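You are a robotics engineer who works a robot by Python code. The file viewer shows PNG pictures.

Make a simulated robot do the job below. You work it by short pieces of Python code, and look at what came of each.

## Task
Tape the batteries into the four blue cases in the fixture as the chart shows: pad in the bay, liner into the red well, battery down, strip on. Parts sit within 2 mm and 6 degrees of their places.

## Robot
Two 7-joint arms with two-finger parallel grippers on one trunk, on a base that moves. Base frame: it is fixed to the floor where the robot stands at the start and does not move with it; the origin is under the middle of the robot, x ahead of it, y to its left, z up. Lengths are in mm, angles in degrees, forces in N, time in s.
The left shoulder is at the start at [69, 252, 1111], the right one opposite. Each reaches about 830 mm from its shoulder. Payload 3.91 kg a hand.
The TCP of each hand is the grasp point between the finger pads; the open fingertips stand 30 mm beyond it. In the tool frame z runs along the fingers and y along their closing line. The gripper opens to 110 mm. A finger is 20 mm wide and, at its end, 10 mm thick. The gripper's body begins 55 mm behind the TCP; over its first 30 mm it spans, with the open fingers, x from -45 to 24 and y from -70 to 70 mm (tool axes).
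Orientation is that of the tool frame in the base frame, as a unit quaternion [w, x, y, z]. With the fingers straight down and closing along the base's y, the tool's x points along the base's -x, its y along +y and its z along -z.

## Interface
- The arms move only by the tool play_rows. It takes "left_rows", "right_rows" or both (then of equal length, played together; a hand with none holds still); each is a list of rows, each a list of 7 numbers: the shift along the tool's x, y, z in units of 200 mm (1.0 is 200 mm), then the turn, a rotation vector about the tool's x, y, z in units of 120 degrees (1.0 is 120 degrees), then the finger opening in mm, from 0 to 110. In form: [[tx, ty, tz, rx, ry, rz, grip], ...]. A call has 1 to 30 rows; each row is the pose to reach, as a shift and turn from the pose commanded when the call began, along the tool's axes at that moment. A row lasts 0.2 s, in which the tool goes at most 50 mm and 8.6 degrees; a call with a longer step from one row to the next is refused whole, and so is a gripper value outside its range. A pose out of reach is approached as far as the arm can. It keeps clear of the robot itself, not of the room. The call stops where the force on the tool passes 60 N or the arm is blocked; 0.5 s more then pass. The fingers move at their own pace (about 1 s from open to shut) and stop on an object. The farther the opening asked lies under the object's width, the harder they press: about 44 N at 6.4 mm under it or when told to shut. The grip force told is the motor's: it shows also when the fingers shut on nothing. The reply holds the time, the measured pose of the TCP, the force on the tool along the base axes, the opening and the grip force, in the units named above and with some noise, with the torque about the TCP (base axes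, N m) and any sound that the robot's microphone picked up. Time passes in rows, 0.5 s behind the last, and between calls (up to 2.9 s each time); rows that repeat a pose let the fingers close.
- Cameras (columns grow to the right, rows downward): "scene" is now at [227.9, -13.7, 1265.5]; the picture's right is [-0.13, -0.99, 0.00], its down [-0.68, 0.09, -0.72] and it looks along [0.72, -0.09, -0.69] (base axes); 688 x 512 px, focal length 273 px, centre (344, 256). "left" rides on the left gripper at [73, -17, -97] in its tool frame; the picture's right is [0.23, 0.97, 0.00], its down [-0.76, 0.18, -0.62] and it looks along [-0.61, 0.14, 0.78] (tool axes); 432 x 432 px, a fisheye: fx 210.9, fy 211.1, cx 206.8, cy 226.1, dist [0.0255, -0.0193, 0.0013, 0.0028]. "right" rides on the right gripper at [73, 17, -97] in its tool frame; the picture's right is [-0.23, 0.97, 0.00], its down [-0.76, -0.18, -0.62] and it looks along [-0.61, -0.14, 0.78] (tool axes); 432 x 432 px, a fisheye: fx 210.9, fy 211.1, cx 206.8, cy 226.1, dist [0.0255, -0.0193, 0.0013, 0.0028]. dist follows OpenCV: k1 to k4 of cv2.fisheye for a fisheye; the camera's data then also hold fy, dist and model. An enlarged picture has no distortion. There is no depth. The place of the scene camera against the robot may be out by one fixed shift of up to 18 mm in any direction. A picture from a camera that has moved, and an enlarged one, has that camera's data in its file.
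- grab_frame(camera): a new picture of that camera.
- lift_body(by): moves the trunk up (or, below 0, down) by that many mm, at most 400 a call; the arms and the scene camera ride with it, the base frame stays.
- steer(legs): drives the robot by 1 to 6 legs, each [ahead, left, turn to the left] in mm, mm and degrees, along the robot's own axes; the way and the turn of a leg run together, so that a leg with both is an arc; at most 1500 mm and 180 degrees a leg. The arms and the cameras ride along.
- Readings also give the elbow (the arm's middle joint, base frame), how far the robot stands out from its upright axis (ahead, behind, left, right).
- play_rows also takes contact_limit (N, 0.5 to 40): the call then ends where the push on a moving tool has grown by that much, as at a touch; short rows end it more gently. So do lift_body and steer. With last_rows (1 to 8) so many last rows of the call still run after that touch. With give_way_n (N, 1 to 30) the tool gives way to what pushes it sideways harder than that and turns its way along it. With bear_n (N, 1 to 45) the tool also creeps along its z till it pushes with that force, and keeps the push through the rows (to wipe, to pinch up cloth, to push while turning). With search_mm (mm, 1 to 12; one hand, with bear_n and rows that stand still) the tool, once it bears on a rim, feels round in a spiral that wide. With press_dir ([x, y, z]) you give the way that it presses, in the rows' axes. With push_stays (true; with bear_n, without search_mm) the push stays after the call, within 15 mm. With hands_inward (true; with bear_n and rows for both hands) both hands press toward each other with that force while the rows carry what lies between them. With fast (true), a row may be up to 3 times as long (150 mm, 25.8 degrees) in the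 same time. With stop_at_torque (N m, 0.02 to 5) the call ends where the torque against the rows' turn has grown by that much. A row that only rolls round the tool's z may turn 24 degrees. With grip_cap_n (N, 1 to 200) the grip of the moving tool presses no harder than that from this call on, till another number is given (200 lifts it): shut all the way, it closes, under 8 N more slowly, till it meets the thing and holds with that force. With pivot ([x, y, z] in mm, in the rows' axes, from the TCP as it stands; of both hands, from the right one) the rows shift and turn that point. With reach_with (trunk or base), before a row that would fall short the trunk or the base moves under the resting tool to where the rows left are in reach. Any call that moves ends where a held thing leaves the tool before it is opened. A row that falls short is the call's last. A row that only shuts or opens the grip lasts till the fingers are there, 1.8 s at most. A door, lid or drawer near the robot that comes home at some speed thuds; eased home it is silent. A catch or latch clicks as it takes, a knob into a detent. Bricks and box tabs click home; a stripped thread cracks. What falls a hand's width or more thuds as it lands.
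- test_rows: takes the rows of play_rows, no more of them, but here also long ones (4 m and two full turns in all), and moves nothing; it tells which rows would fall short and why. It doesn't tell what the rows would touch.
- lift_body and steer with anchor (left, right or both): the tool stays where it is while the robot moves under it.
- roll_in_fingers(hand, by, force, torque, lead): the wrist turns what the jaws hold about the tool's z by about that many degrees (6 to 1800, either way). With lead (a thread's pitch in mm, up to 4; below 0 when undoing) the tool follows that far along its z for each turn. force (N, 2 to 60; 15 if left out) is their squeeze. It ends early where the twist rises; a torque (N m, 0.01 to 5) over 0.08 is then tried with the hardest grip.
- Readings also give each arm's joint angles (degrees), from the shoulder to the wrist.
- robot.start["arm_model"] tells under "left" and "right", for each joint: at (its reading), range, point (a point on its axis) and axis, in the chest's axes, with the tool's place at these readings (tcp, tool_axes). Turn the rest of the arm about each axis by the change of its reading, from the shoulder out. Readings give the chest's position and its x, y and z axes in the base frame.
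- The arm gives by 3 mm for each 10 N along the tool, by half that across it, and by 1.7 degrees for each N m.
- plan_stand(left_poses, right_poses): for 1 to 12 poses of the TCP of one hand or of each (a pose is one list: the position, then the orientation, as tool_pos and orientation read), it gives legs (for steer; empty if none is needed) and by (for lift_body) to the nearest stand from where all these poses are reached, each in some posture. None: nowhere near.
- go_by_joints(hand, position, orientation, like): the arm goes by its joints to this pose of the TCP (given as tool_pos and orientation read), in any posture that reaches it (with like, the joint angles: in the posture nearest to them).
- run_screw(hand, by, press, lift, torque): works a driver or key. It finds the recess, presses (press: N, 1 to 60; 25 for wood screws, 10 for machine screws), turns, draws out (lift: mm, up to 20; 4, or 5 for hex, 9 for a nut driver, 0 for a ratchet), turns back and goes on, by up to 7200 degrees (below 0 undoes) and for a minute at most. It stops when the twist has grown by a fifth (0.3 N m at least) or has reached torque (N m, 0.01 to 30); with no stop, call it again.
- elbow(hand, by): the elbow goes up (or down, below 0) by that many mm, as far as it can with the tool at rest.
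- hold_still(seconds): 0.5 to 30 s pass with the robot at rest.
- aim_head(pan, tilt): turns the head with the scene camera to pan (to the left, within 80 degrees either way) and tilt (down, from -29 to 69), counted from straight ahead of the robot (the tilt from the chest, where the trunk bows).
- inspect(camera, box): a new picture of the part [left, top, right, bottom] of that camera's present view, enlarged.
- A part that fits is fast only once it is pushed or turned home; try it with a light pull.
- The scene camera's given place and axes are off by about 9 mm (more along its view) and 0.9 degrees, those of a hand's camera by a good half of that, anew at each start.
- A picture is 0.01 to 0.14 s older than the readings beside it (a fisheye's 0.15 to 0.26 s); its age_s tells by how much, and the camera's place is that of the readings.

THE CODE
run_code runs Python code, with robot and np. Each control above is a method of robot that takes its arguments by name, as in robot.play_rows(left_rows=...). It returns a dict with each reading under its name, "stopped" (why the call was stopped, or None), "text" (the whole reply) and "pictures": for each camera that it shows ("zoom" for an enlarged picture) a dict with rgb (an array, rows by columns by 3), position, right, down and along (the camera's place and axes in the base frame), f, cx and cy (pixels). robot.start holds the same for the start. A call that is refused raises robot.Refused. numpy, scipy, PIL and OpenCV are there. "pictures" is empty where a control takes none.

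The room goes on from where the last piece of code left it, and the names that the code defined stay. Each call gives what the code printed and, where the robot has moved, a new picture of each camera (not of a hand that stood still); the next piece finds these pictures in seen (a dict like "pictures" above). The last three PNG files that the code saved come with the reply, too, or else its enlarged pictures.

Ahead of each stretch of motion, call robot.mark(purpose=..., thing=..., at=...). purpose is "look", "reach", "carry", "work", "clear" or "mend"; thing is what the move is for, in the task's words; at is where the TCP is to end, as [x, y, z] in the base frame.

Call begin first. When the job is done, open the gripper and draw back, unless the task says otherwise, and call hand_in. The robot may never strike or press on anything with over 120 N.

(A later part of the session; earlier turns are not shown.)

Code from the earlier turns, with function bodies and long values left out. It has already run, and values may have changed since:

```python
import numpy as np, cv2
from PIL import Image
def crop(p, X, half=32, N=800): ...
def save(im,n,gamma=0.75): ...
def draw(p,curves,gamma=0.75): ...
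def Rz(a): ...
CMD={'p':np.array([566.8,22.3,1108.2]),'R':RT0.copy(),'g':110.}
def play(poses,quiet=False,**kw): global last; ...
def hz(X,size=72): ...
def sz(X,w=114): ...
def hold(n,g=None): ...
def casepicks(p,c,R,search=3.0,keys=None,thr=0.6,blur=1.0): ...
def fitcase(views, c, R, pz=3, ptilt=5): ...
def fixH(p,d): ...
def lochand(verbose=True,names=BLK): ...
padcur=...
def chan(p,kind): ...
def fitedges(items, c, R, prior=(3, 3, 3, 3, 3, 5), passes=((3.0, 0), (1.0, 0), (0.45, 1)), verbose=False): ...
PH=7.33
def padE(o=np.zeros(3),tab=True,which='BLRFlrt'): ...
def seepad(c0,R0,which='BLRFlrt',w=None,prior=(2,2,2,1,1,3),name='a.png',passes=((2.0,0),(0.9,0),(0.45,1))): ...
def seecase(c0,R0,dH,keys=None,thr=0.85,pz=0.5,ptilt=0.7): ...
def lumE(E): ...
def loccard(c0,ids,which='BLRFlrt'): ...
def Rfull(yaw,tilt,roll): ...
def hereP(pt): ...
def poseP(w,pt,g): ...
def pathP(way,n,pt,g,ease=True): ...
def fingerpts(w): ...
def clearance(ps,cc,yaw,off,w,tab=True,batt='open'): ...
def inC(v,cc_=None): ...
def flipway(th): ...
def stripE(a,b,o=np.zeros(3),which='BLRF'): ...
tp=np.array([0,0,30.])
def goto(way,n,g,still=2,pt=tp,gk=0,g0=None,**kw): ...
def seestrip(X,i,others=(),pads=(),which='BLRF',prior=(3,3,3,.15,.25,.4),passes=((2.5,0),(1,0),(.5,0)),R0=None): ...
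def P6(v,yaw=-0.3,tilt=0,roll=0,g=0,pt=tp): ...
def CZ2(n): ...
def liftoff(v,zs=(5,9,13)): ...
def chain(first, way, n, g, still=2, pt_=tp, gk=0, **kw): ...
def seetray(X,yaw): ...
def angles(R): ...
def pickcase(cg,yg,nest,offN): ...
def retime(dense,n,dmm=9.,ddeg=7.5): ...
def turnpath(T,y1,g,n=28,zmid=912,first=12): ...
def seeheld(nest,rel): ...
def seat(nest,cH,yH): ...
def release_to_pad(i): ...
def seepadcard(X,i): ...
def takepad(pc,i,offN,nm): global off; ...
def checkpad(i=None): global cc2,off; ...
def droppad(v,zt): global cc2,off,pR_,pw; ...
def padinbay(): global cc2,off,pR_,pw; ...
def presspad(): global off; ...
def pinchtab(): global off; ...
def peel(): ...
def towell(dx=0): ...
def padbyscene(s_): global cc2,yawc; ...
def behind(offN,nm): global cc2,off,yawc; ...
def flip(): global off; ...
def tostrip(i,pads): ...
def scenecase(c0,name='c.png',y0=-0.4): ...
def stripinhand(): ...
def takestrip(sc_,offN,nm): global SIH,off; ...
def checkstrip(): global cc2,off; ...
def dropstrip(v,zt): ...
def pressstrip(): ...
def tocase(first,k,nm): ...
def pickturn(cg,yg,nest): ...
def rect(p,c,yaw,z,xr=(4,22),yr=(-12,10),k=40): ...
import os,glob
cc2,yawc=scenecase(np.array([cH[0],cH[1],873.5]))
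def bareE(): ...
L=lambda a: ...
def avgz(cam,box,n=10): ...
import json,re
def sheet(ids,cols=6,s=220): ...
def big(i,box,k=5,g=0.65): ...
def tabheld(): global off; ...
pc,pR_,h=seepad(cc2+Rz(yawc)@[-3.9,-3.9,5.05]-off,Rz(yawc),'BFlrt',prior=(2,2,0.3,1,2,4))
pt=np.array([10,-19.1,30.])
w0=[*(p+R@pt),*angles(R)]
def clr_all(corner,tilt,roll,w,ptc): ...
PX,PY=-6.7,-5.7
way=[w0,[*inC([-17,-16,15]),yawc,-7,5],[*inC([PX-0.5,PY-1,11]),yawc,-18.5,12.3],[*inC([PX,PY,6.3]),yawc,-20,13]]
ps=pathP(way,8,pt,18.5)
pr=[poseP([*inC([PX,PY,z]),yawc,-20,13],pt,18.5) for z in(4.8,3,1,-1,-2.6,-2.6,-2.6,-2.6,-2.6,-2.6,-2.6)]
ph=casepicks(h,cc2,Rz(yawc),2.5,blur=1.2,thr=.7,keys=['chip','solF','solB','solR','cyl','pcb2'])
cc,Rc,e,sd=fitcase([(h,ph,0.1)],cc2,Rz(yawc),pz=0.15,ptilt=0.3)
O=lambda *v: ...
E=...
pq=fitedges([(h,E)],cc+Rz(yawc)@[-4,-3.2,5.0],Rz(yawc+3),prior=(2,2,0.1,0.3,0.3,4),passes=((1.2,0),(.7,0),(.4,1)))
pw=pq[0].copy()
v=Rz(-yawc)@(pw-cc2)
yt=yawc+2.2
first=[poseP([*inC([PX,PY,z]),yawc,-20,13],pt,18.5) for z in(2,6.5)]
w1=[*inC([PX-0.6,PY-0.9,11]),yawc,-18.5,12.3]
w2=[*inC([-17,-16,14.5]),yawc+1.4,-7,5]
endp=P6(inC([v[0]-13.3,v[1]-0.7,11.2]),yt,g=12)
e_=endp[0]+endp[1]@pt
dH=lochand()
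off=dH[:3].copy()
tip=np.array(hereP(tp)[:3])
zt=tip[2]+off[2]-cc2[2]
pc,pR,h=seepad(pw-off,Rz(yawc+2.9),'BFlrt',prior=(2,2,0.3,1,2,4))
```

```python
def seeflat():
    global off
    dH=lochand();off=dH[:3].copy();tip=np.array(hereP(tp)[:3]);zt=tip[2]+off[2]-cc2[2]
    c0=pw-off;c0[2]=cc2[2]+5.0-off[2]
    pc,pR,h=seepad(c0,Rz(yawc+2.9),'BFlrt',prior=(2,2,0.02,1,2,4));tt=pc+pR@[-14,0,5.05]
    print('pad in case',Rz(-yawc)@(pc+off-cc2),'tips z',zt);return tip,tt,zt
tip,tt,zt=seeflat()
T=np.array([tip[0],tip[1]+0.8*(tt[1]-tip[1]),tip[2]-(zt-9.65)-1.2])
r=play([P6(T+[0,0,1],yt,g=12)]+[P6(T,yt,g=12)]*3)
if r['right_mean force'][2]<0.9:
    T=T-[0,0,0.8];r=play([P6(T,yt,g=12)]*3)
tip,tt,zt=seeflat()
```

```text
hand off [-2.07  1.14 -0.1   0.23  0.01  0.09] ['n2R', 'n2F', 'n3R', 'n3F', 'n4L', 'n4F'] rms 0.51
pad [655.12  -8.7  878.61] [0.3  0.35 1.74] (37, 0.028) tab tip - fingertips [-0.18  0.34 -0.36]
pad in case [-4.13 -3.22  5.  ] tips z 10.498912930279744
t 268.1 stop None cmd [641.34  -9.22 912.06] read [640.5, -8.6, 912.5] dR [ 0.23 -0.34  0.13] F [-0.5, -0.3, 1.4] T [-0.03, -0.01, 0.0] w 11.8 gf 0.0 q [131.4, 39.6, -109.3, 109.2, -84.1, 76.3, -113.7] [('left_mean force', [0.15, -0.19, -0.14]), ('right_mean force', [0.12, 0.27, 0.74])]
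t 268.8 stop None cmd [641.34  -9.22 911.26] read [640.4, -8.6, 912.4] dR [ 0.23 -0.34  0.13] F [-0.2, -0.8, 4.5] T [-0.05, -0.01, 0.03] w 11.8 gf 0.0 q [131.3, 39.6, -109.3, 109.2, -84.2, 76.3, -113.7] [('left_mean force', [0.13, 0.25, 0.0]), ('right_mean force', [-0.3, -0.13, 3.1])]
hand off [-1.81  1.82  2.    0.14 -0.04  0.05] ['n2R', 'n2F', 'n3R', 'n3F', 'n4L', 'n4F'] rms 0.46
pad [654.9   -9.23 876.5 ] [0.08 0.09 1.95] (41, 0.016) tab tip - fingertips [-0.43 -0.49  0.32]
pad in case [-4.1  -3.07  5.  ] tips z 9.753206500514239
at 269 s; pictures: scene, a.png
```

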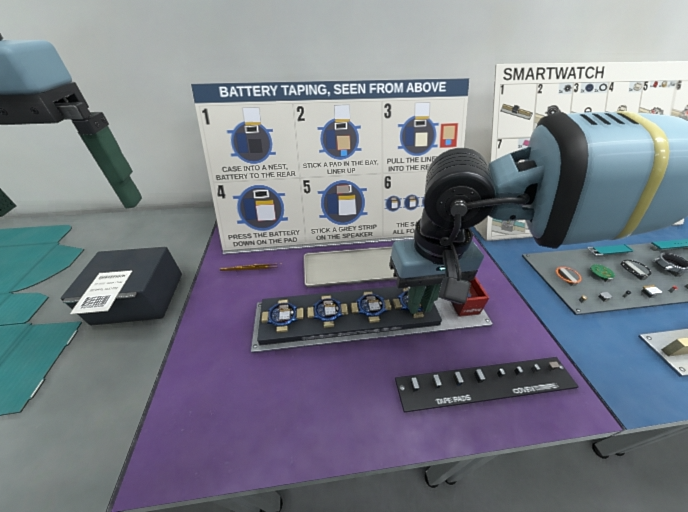

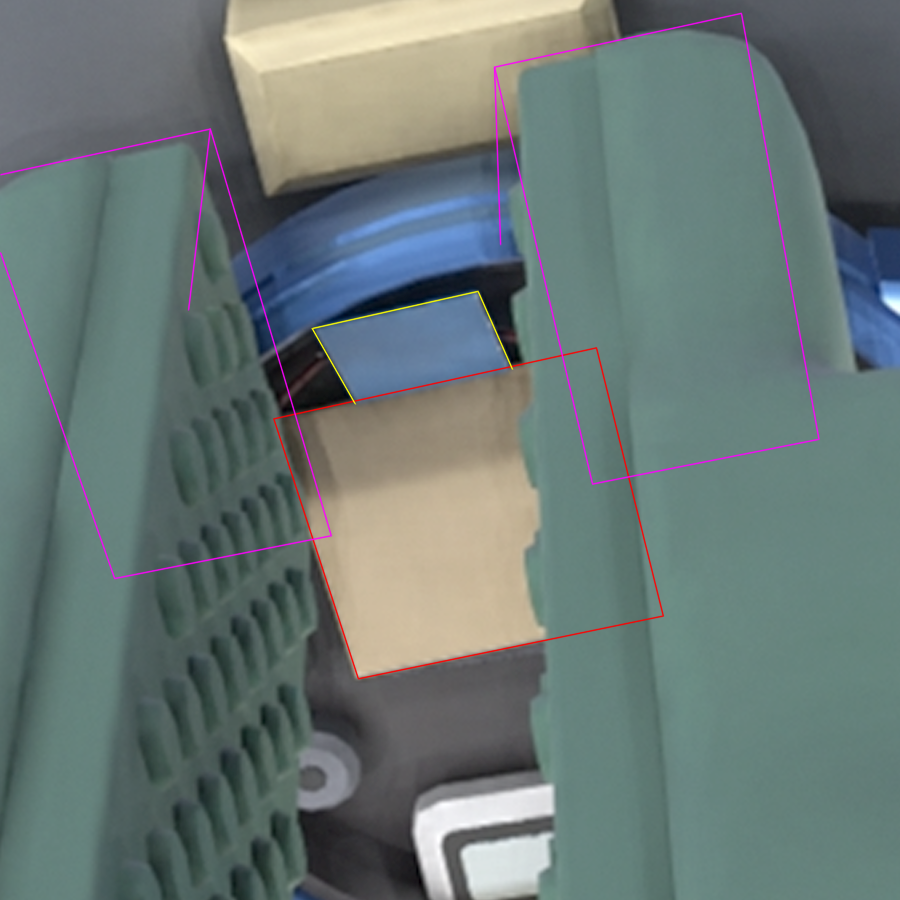

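```python
T=T+[0,-0.3,0.2]
r=play([P6(T,yt,g=12)]+[P6(T,yt,g=0)]*2,grip_cap_n=10)
tip=np.array(hereP(tp)[:3]);h=hz(tip+[10,0,-4],72);save(crop(h,tip+[10,0,-4],18,700),'b.png',0.6)
assert 5.4<r['right_gripper_width']<7
robot.mark(purpose='work',thing='pull the liner off the pad',at=list(map(float,CMD['p']+[0,0,14])))
r=play([P6(T+[0,0,dz],yt) for dz in(1.2,2.0,2.8,4,6,9.5,14,14,14)])
tip=np.array(hereP(tp)[:3]);h=hz(tip+[8,0,-10],72)
save(crop(h,tip+[8,0,-10],22,900),'a.png',0.6)
save(crop(sz(cc2),cc2+[-8,-4,12],32,900),'c.png',0.6)
```

```text
t 270.2 stop None cmd [641.34  -9.52 911.46] read [640.6, -8.7, 912.4] dR [ 0.11  0.12 -0.1 ] F [-0.1, -0.5, 2.9] T [-0.05, -0.02, 0.0] w 6.2 gf 10.5 q [131.3, 39.5, -109.2, 108.9, -83.8, 76.5, -113.9] [('left_mean force', [-0.05, -0.06, 0.19]), ('right_mean force', [0.27, -0.48, 2.87])]
t 272.1 stop None cmd [641.34  -9.52 925.46] read [641.4, -9.2, 924.6] dR [ 0.11  0.23 -0.1 ] F [0.1, 0.2, -0.1] T [0.02, 0.01, 0.02] w 6.2 gf 10.9 q [132.3, 39.9, -108.3, 109.0, -82.5, 77.9, -114.3] [('left_mean force', [-0.06, -0.07, 0.17]), ('right_mean force', [0.06, -0.32, -0.13])]
at 272 s; pictures: scene, right, b.png, a.png, c.png
```

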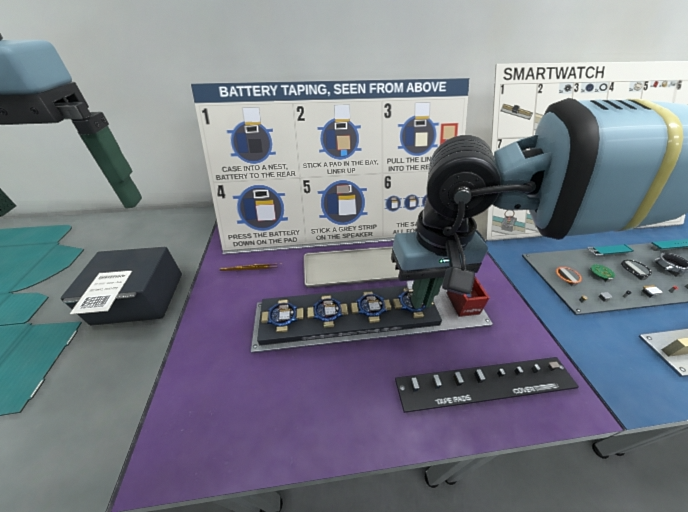

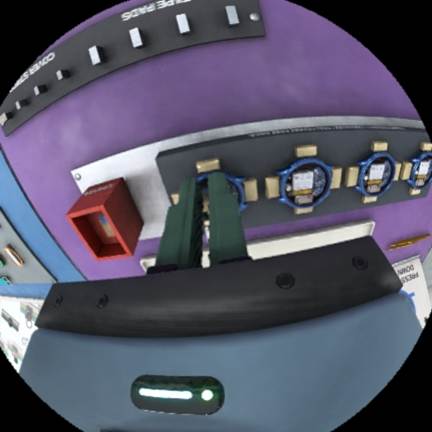

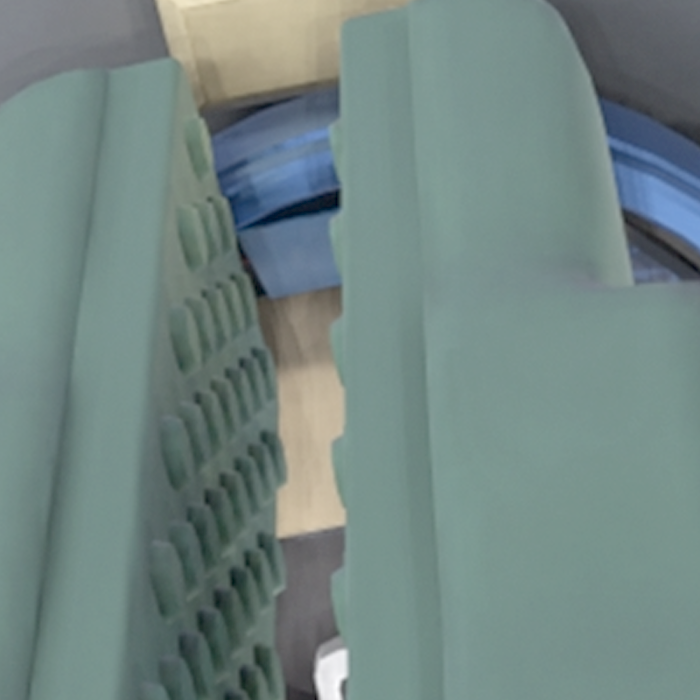

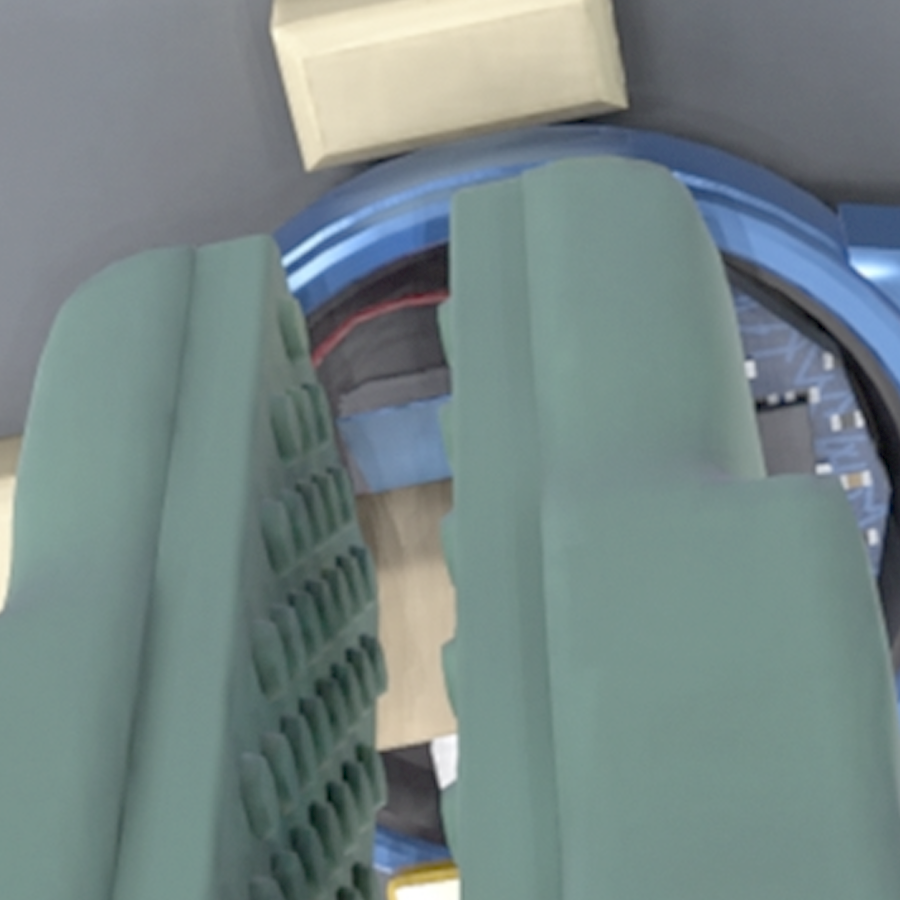

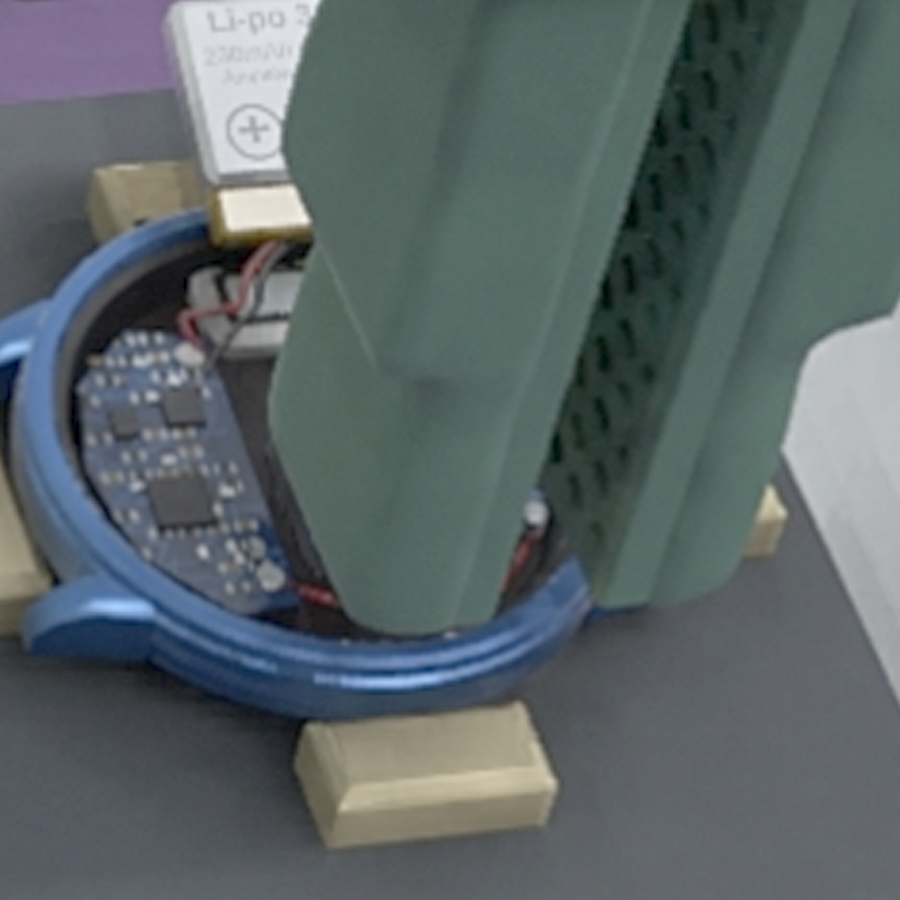

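```python
js=sorted(glob.glob('pics/*_right.json'),key=lambda s:int(re.findall(r'\d+',s)[0]))
prev=None
for f in js:
    d=json.load(open(f));p=np.round(d['position']);
    if prev is None or np.abs(p-prev).max()>0: print(re.findall(r'\d+',f)[0],p.astype(int).tolist(),np.round(d['along'],2).tolist(),end=' | ')
    prev=p
```

```text
000 [334, -129, 1206] [0.61, -0.14, -0.78] | 045 [494, 41, 1205] [0.61, -0.14, -0.78] | 064 [707, 78, 1011] [0.62, -0.08, -0.78] | 071 [709, 76, 986] [0.62, -0.08, -0.78] | 079 [589, 160, 1018] [0.6, -0.15, -0.78] | 136 [590, 162, 1008] [0.6, -0.15, -0.78] | 175 [445, 51, 1009] [0.61, -0.15, -0.78] | 184 [446, 51, 996] [0.61, -0.15, -0.78] | 189 [446, 50, 1000] [0.61, -0.15, -0.78] | 210 [572, 157, 1017] [0.61, -0.15, -0.78] | 221 [447, 51, 999] [0.61, -0.15, -0.78] | 226 [446, 52, 998] [0.61, -0.15, -0.78] | 232 [458, 51, 994] [0.61, -0.15, -0.78] | 237 [458, 51, 1003] [0.61, -0.15, -0.78] | 257 [585, 156, 1014] [0.61, -0.15, -0.78] | 278 [584, 158, 1009] [0.61, -0.15, -0.78] | 299 [585, 156, 1009] [0.61, -0.15, -0.78] | 319 [560, 150, 989] [0.79, -0.01, -0.61] | 339 [572, 158, 1010] [0.61, -0.15, -0.78] | 360 [571, 157, 1008] [0.61, -0.15, -0.78] | 364 [572, 154, 1025] [0.61, -0.15, -0.78] | 371 [577, -82, 1036] [0.61, -0.15, -0.78] | 404 [674, 155, 1024] [0.38, -0.14, -0.91] | 410 [576, 159, 999] [0.73, -0.16, -0.67] | 430 [575, 158, 996] [0.73, -0.16, -0.67] | 434 [575, 154, 1012] [0.71, -0.16, -0.69] | 445 [458, -77, 999] [0.61, -0.15, -0.78] | 468 [602, 160, 1014] [0.6, -0.16, -0.78] | 491 [603, 160, 1010] [0.6, -0.16, -0.78] | 508 [568, 155, 978] [0.86, -0.05, -0.51] | 516 [718, 155, 997] [0.61, -0.14, -0.78] | 521 [718, 157, 989] [0.61, -0.14, -0.78] | 525 [736, 200, 1017] [-0.61, 0.14, -0.78] | 556 [736, 199, 1007] [-0.6, 0.15, -0.78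] | 566 [458, 18, 999] [0.61, -0.14, -0.78] | 589 [586, 230, 1013] [0.6, -0.15, -0.78] | 629 [587, 231, 1010] [0.6, -0.15, -0.78] | 645 [554, 224, 980] [0.84, -0.03, -0.54] | 668 [572, 232, 1009] [0.6, -0.15, -0.78] | 672 [573, 232, 1022] [0.61, -0.15, -0.78] | 681 [577, -81, 1034] [0.61, -0.15, -0.78] | 717 [574, 230, 996] [0.73, -0.15, -0.67] | 727 [457, -106, 1000] [0.6, -0.15, -0.78] | 747 [602, 234, 1014] [0.61, -0.16, -0.78] | 780 [602, 234, 1009] [0.61, -0.16, -0.78] | 800 [716, 18, 998] [0.61, -0.14, -0.78] | 826 [732, 52, 1017] [-0.6, 0.14, -0.78] | 856 [457, -15, 1000] [0.61, -0.14, -0.78] | 877 [585, 85, 1014] [0.6, -0.15, -0.78] | 913 [586, 82, 1010] [0.6, -0.15, -0.78] | 932 [552, 80, 980] [0.84, -0.04, -0.54] | 953 [570, 83, 1010] [0.6, -0.15, -0.78] | 957 [570, 84, 1019] [0.6, -0.15, -0.78] | 965 [577, -82, 1034] [0.61, -0.15, -0.78] | 982 [671, 83, 1026] [0.39, -0.15, -0.91] | 1000 [574, 83, 996] [0.73, -0.15, -0.67] | 1008 [456, -131, 998] [0.61, -0.14, -0.78] | 1028 [602, 88, 1014] [0.6, -0.16, -0.78] | 1045 [602, 88, 1011] [0.6, -0.16, -0.78] | 1078 [603, 87, 1010] [0.6, -0.16, -0.78] | 1120 [566, 80, 978] [0.86, -0.04, -0.51] | 1128 [718, -52, 996] [0.61, -0.14, -0.78] | 1158 [732, -22, 1016] [-0.6, 0.15, -0.78] | 1213 [732, -21, 1006] [-0.61, 0.14, -0.78] | 1222 [459, -45, 1000] [0.6, -0.15, -0.78] | 1239 [583, 11, 1013] [0.6, -0.16, -0.78] | 1247 [458, -45, 997] [0.61, -0.15, -0.78] | 1262 [458, -44, 995] [0.6, -0.15, -0.78] | 1268 [457, -45, 997] [0.6, -0.15, -0.78] | 1284 [583, 11, 1013] [0.61, -0.16, -0.78] | 1312 [584, 10, 1010] [0.6, -0.15, -0.78] | 1327 [552, 4, 981] [0.84, -0.04, -0.54] | 1343 [571, 9, 1010] [0.61, -0.15, -0.78] | 1347 [571, 9, 1020] [0.6, -0.15, -0.78] | 1354 [577, -82, 1034] [0.6, -0.15, -0.78] | 1389 [570, 12, 1014] [0.6,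 -0.16, -0.78] | 1402 [569, 11, 1010] [0.6, -0.16, -0.78] | 1415 [569, 10, 1009] [0.6, -0.16, -0.78] | 1432 [549, 6, 981] [0.84, -0.04, -0.54] | 1448 [566, 6, 1010] [0.61, -0.13, -0.78] | 1475 [568, 7, 1009] [0.61, -0.13, -0.78] | 1481 [569, 8, 1022] [0.61, -0.13, -0.78] |
at 272 s; pictures: none, as the robot has not moved
```

```python
sheet(list(range(175,258)),cols=9,s=150).save('a.png')
sheet(list(range(310,372)),cols=8,s=170).save('b.png')
sheet(list(range(636,682)),cols=8,s=170).save('c.png')
```

```text
at 272 s; pictures: a.png, b.png, c.png
```

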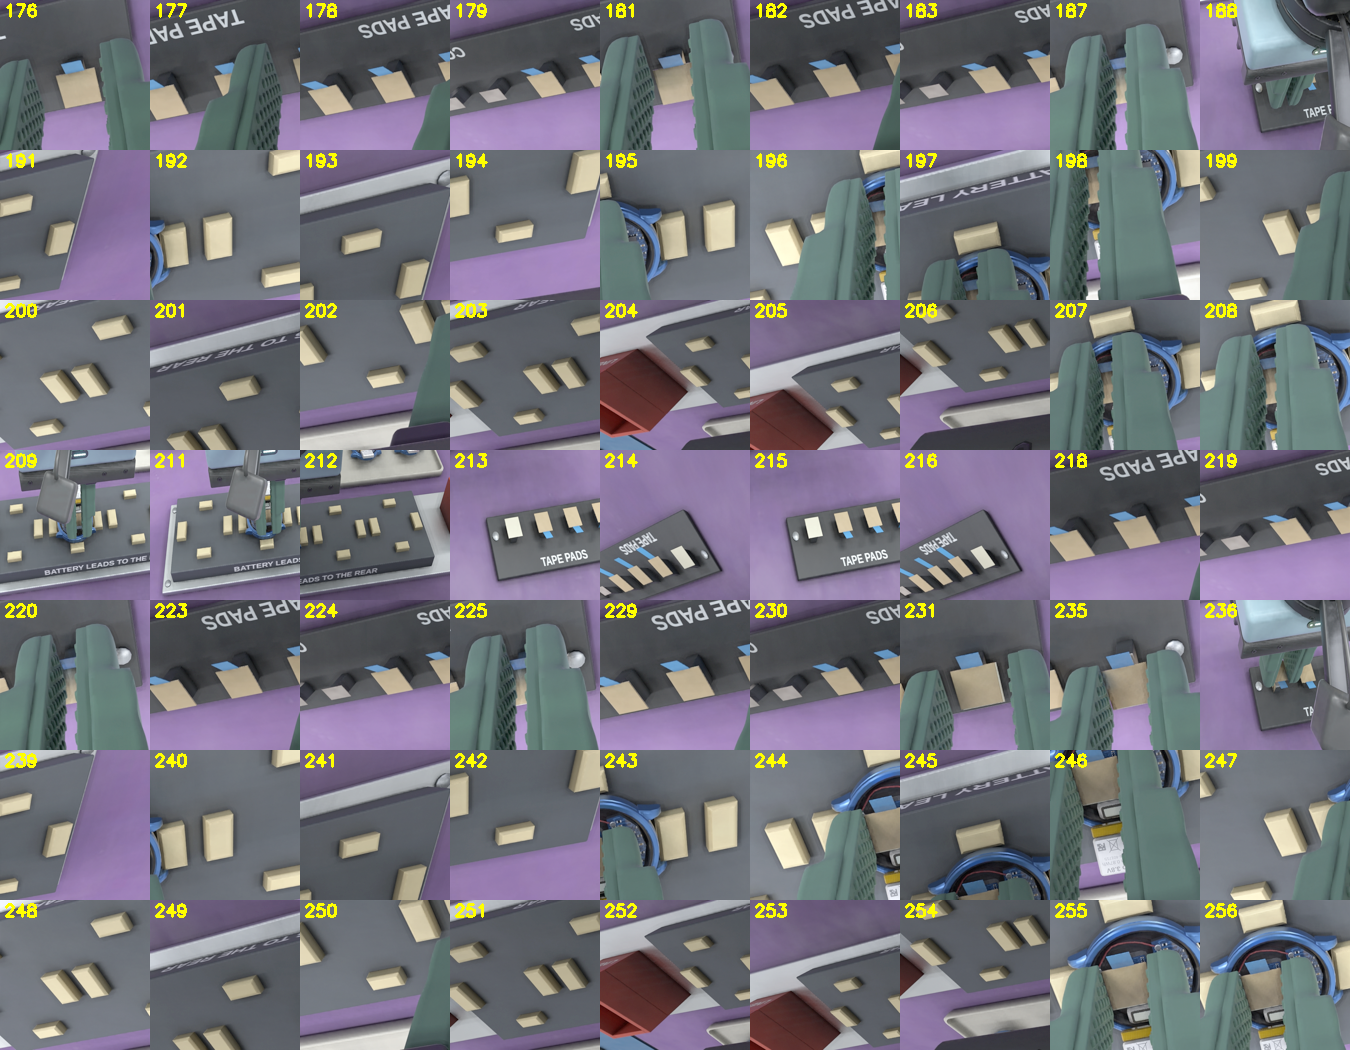

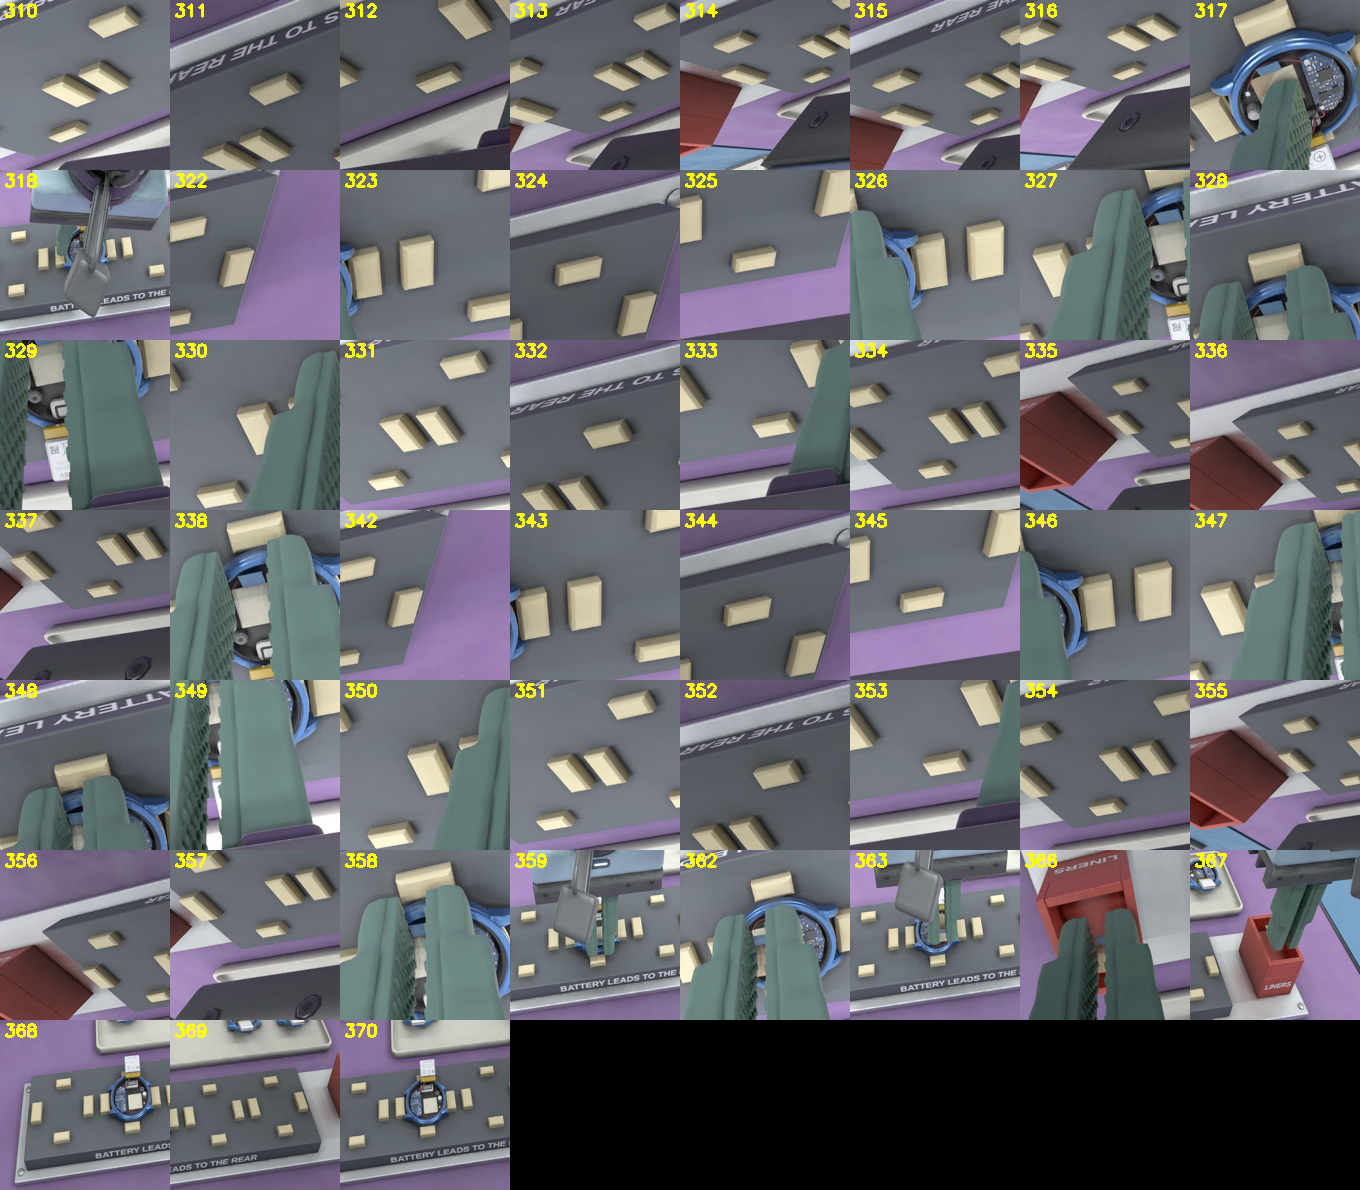

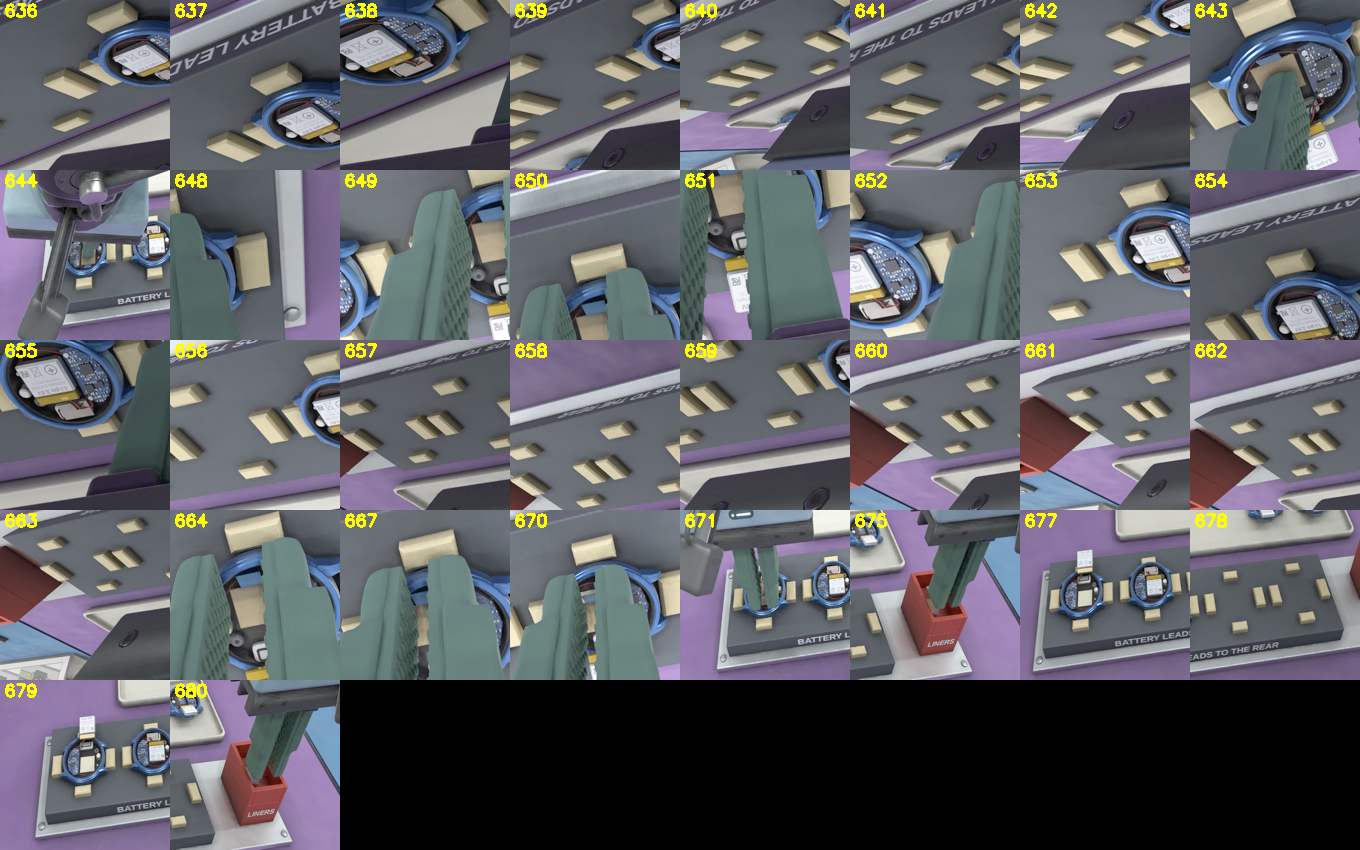

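```python
B=(110,100,310,320)
Image.fromarray(np.vstack([np.hstack([big(i,B,2.3) for i in(231,235,256)]),np.hstack([big(i,B,2.3) for i in(298,317,338)])])).save('a.png')
ids=[int(re.findall(r'\d+',f)[0]) for f in glob.glob('pics/*_zoom.png')]
print(sorted(i for i in ids if 945<i<960),sorted(i for i in ids if 1470<i<1485),sorted(i for i in ids if 290<i<300),sorted(i for i in ids if 1255<i<1270))
Image.fromarray(np.vstack([np.hstack([big(i,B,2.3) for i in(358,362,667)]),np.hstack([big(i,B,2.3) for i in(670,955,1345)])])).save('b.png')
```

```text
[946, 947, 948, 949, 955, 956] [1471, 1472, 1473, 1474, 1477, 1479, 1480] [291, 292, 293, 294, 295, 296, 297, 298] [1256, 1258, 1259, 1260, 1261, 1264, 1266, 1267]
at 272 s; pictures: a.png, b.png
```

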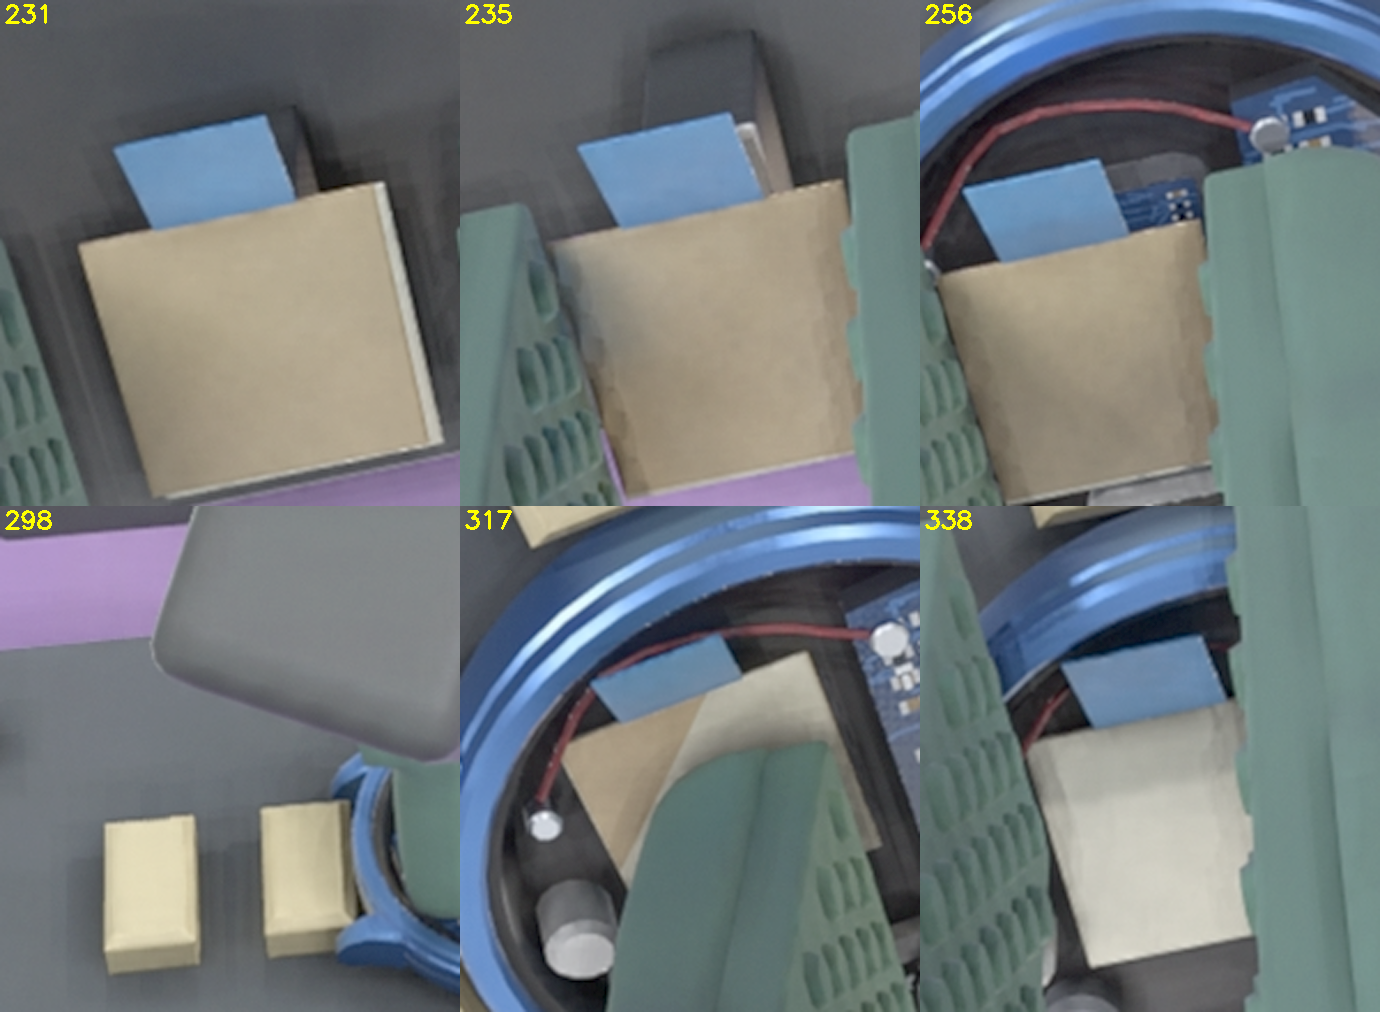

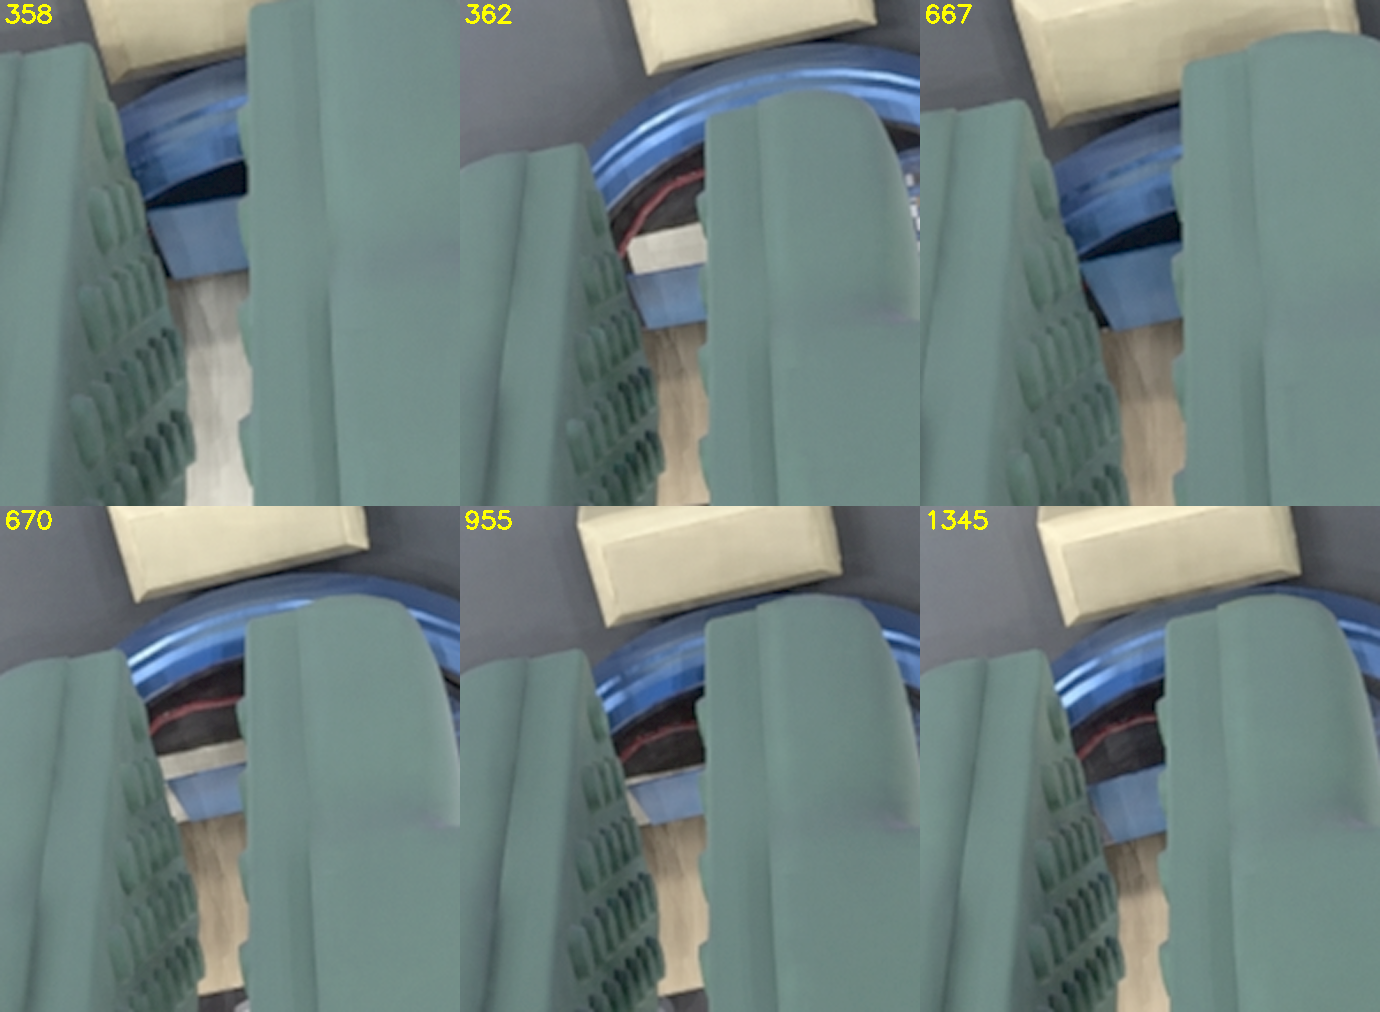

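```python
v,zt=tabheld()
yq=yawc-0.5
T=inC([-17.7,-3.9,9.6]);T[2]=CMD['p'][2]-30-14+0.3   # the height at which the tips touched the rim
robot.mark(purpose='mend',thing='pad that came up with its liner, back into the bay of the fourth case',at=list(map(float,T+[0,0,30])))
t0=np.array(hereP(tp)[:3]);print(t0,T)
r=play([P6([*(t0+(T-t0)*min(1,a*1.6))[:2],t0[2]+(T[2]-t0[2])*a],yt+(yq-yt)*min(1,a*1.6)) for a in(.25,.55,.8,.94,1,1,1)])
v,zt=tabheld()
```

```text
hand off [-1.84  1.08  0.58  0.26  0.04 -0.04] ['n2R', 'n2F', 'n3R', 'n3F', 'n4L', 'n4F'] rms 0.32
liner - tips [14.16 -0.   -4.47] [ 0.02 -3.2  -0.94] (17, 0.016) liner in case [-3.5  -4.08 18.06] tips z 22.53140837719286
[641.34  -9.52 895.46] [641.32  -9.02 881.76]
t 273.6 stop None cmd [641.32  -9.02 911.76] read [642.0, -8.1, 912.7] dR [ 0.12  0.23 -0.15] F [-0.5, -0.7, 2.5] T [-0.03, 0.01, -0.04] w 6.2 gf 10.6 q [131.0, 39.6, -108.9, 108.9, -83.9, 76.7, -111.2] [('left_mean force', [-0.26, 0.43, -0.47]), ('right_mean force', [-0.29, -0.56, 2.8])]
hand off [-1.87  1.25  1.64  0.25  0.03  0.02] ['n2R', 'n3R', 'n3F', 'n4L'] rms 0.39
liner - tips [14.11 -0.   -4.48] [ 0.09 -3.03 -1.43] (16, 0.017) liner in case [-3.62 -3.41  5.41] tips z 9.89349586158437
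at 274 s; pictures: scene, right, a.png
```

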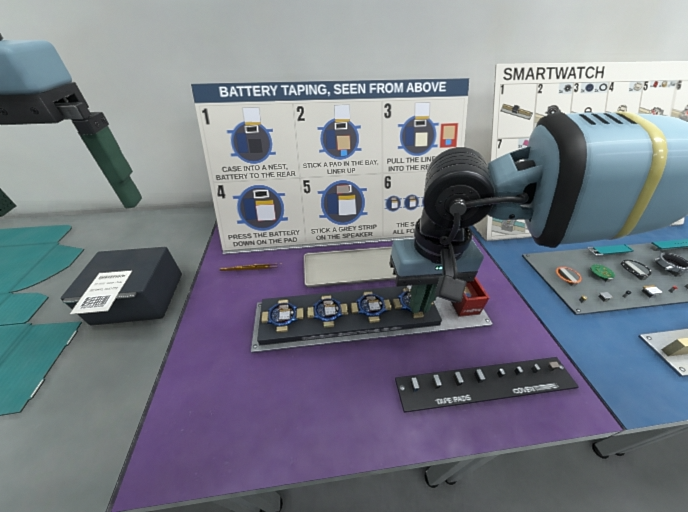

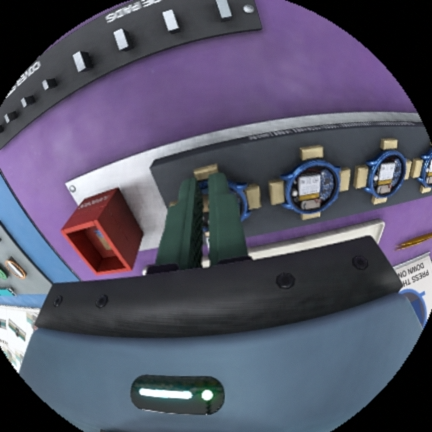

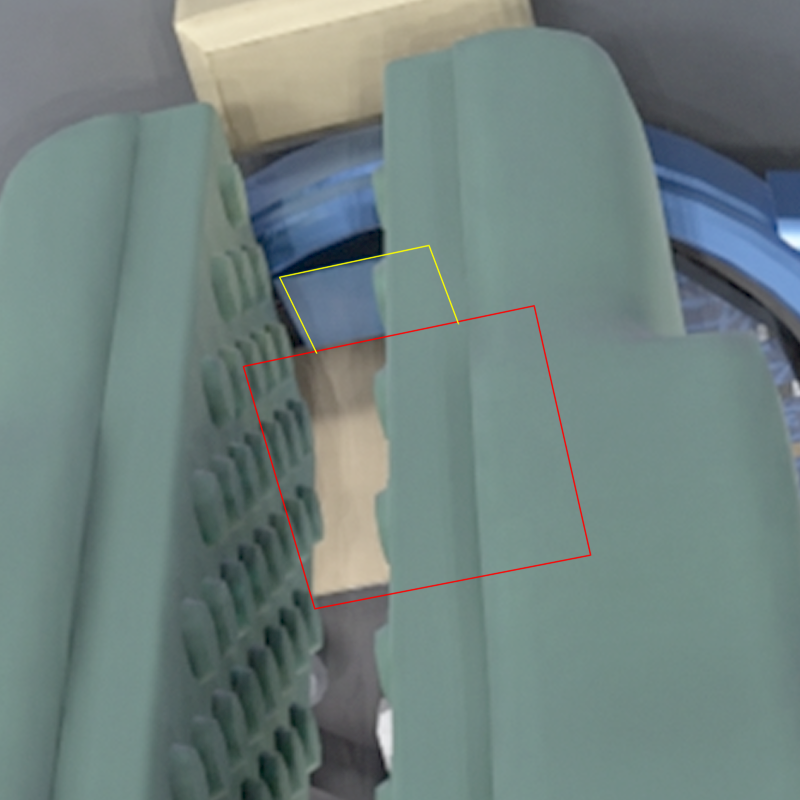

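```python
r=play(hold(3,12))
def seeflat(y0=0):
    global off,pw,pR_
    dH=lochand();off=dH[:3].copy();tip=np.array(hereP(tp)[:3]);zt=tip[2]+off[2]-cc2[2]
    c0=cc2+Rz(yawc)@[-3.9,-3.7,5.0]-off
    pc,pR_,h=seepad(c0,Rz(yawc+y0),'BFlrt',prior=(2,2,0.02,1,2,4));tt=pc+pR_@[-14,0,5.05];pw=pc+off
    print('pad in case',Rz(-yawc)@(pw-cc2),'tips z',zt);return tip,tt,zt
tip,tt,zt=seeflat()
```

```text
t 274.6 stop None cmd [641.32  -9.02 911.76] read [642.0, -8.1, 912.7] dR [ 0.12  0.11 -0.15] F [-0.1, -0.7, 3.3] T [-0.03, -0.01, 0.0] w 12.7 gf 1.1 q [131.0, 39.6, -108.9, 108.9, -84.0, 76.7, -111.2] [('left_mean force', [-0.11, -0.1, 0.33]), ('right_mean force', [-0.32, -0.36, 3.02])]
hand off [-1.39  1.41  1.3   0.26  0.11  0.14] ['n2R', 'n3R', 'n3F', 'n4L', 'n4F'] rms 0.51
pad [655.29  -9.54 877.21] [ 0.18 -0.08 -3.95] (42, 0.018) tab tip - fingertips [-0.    0.43  0.48]
pad in case [-3.27 -3.76  5.  ] tips z 9.546390310209517
at 275 s; pictures: scene, right, a.png
```

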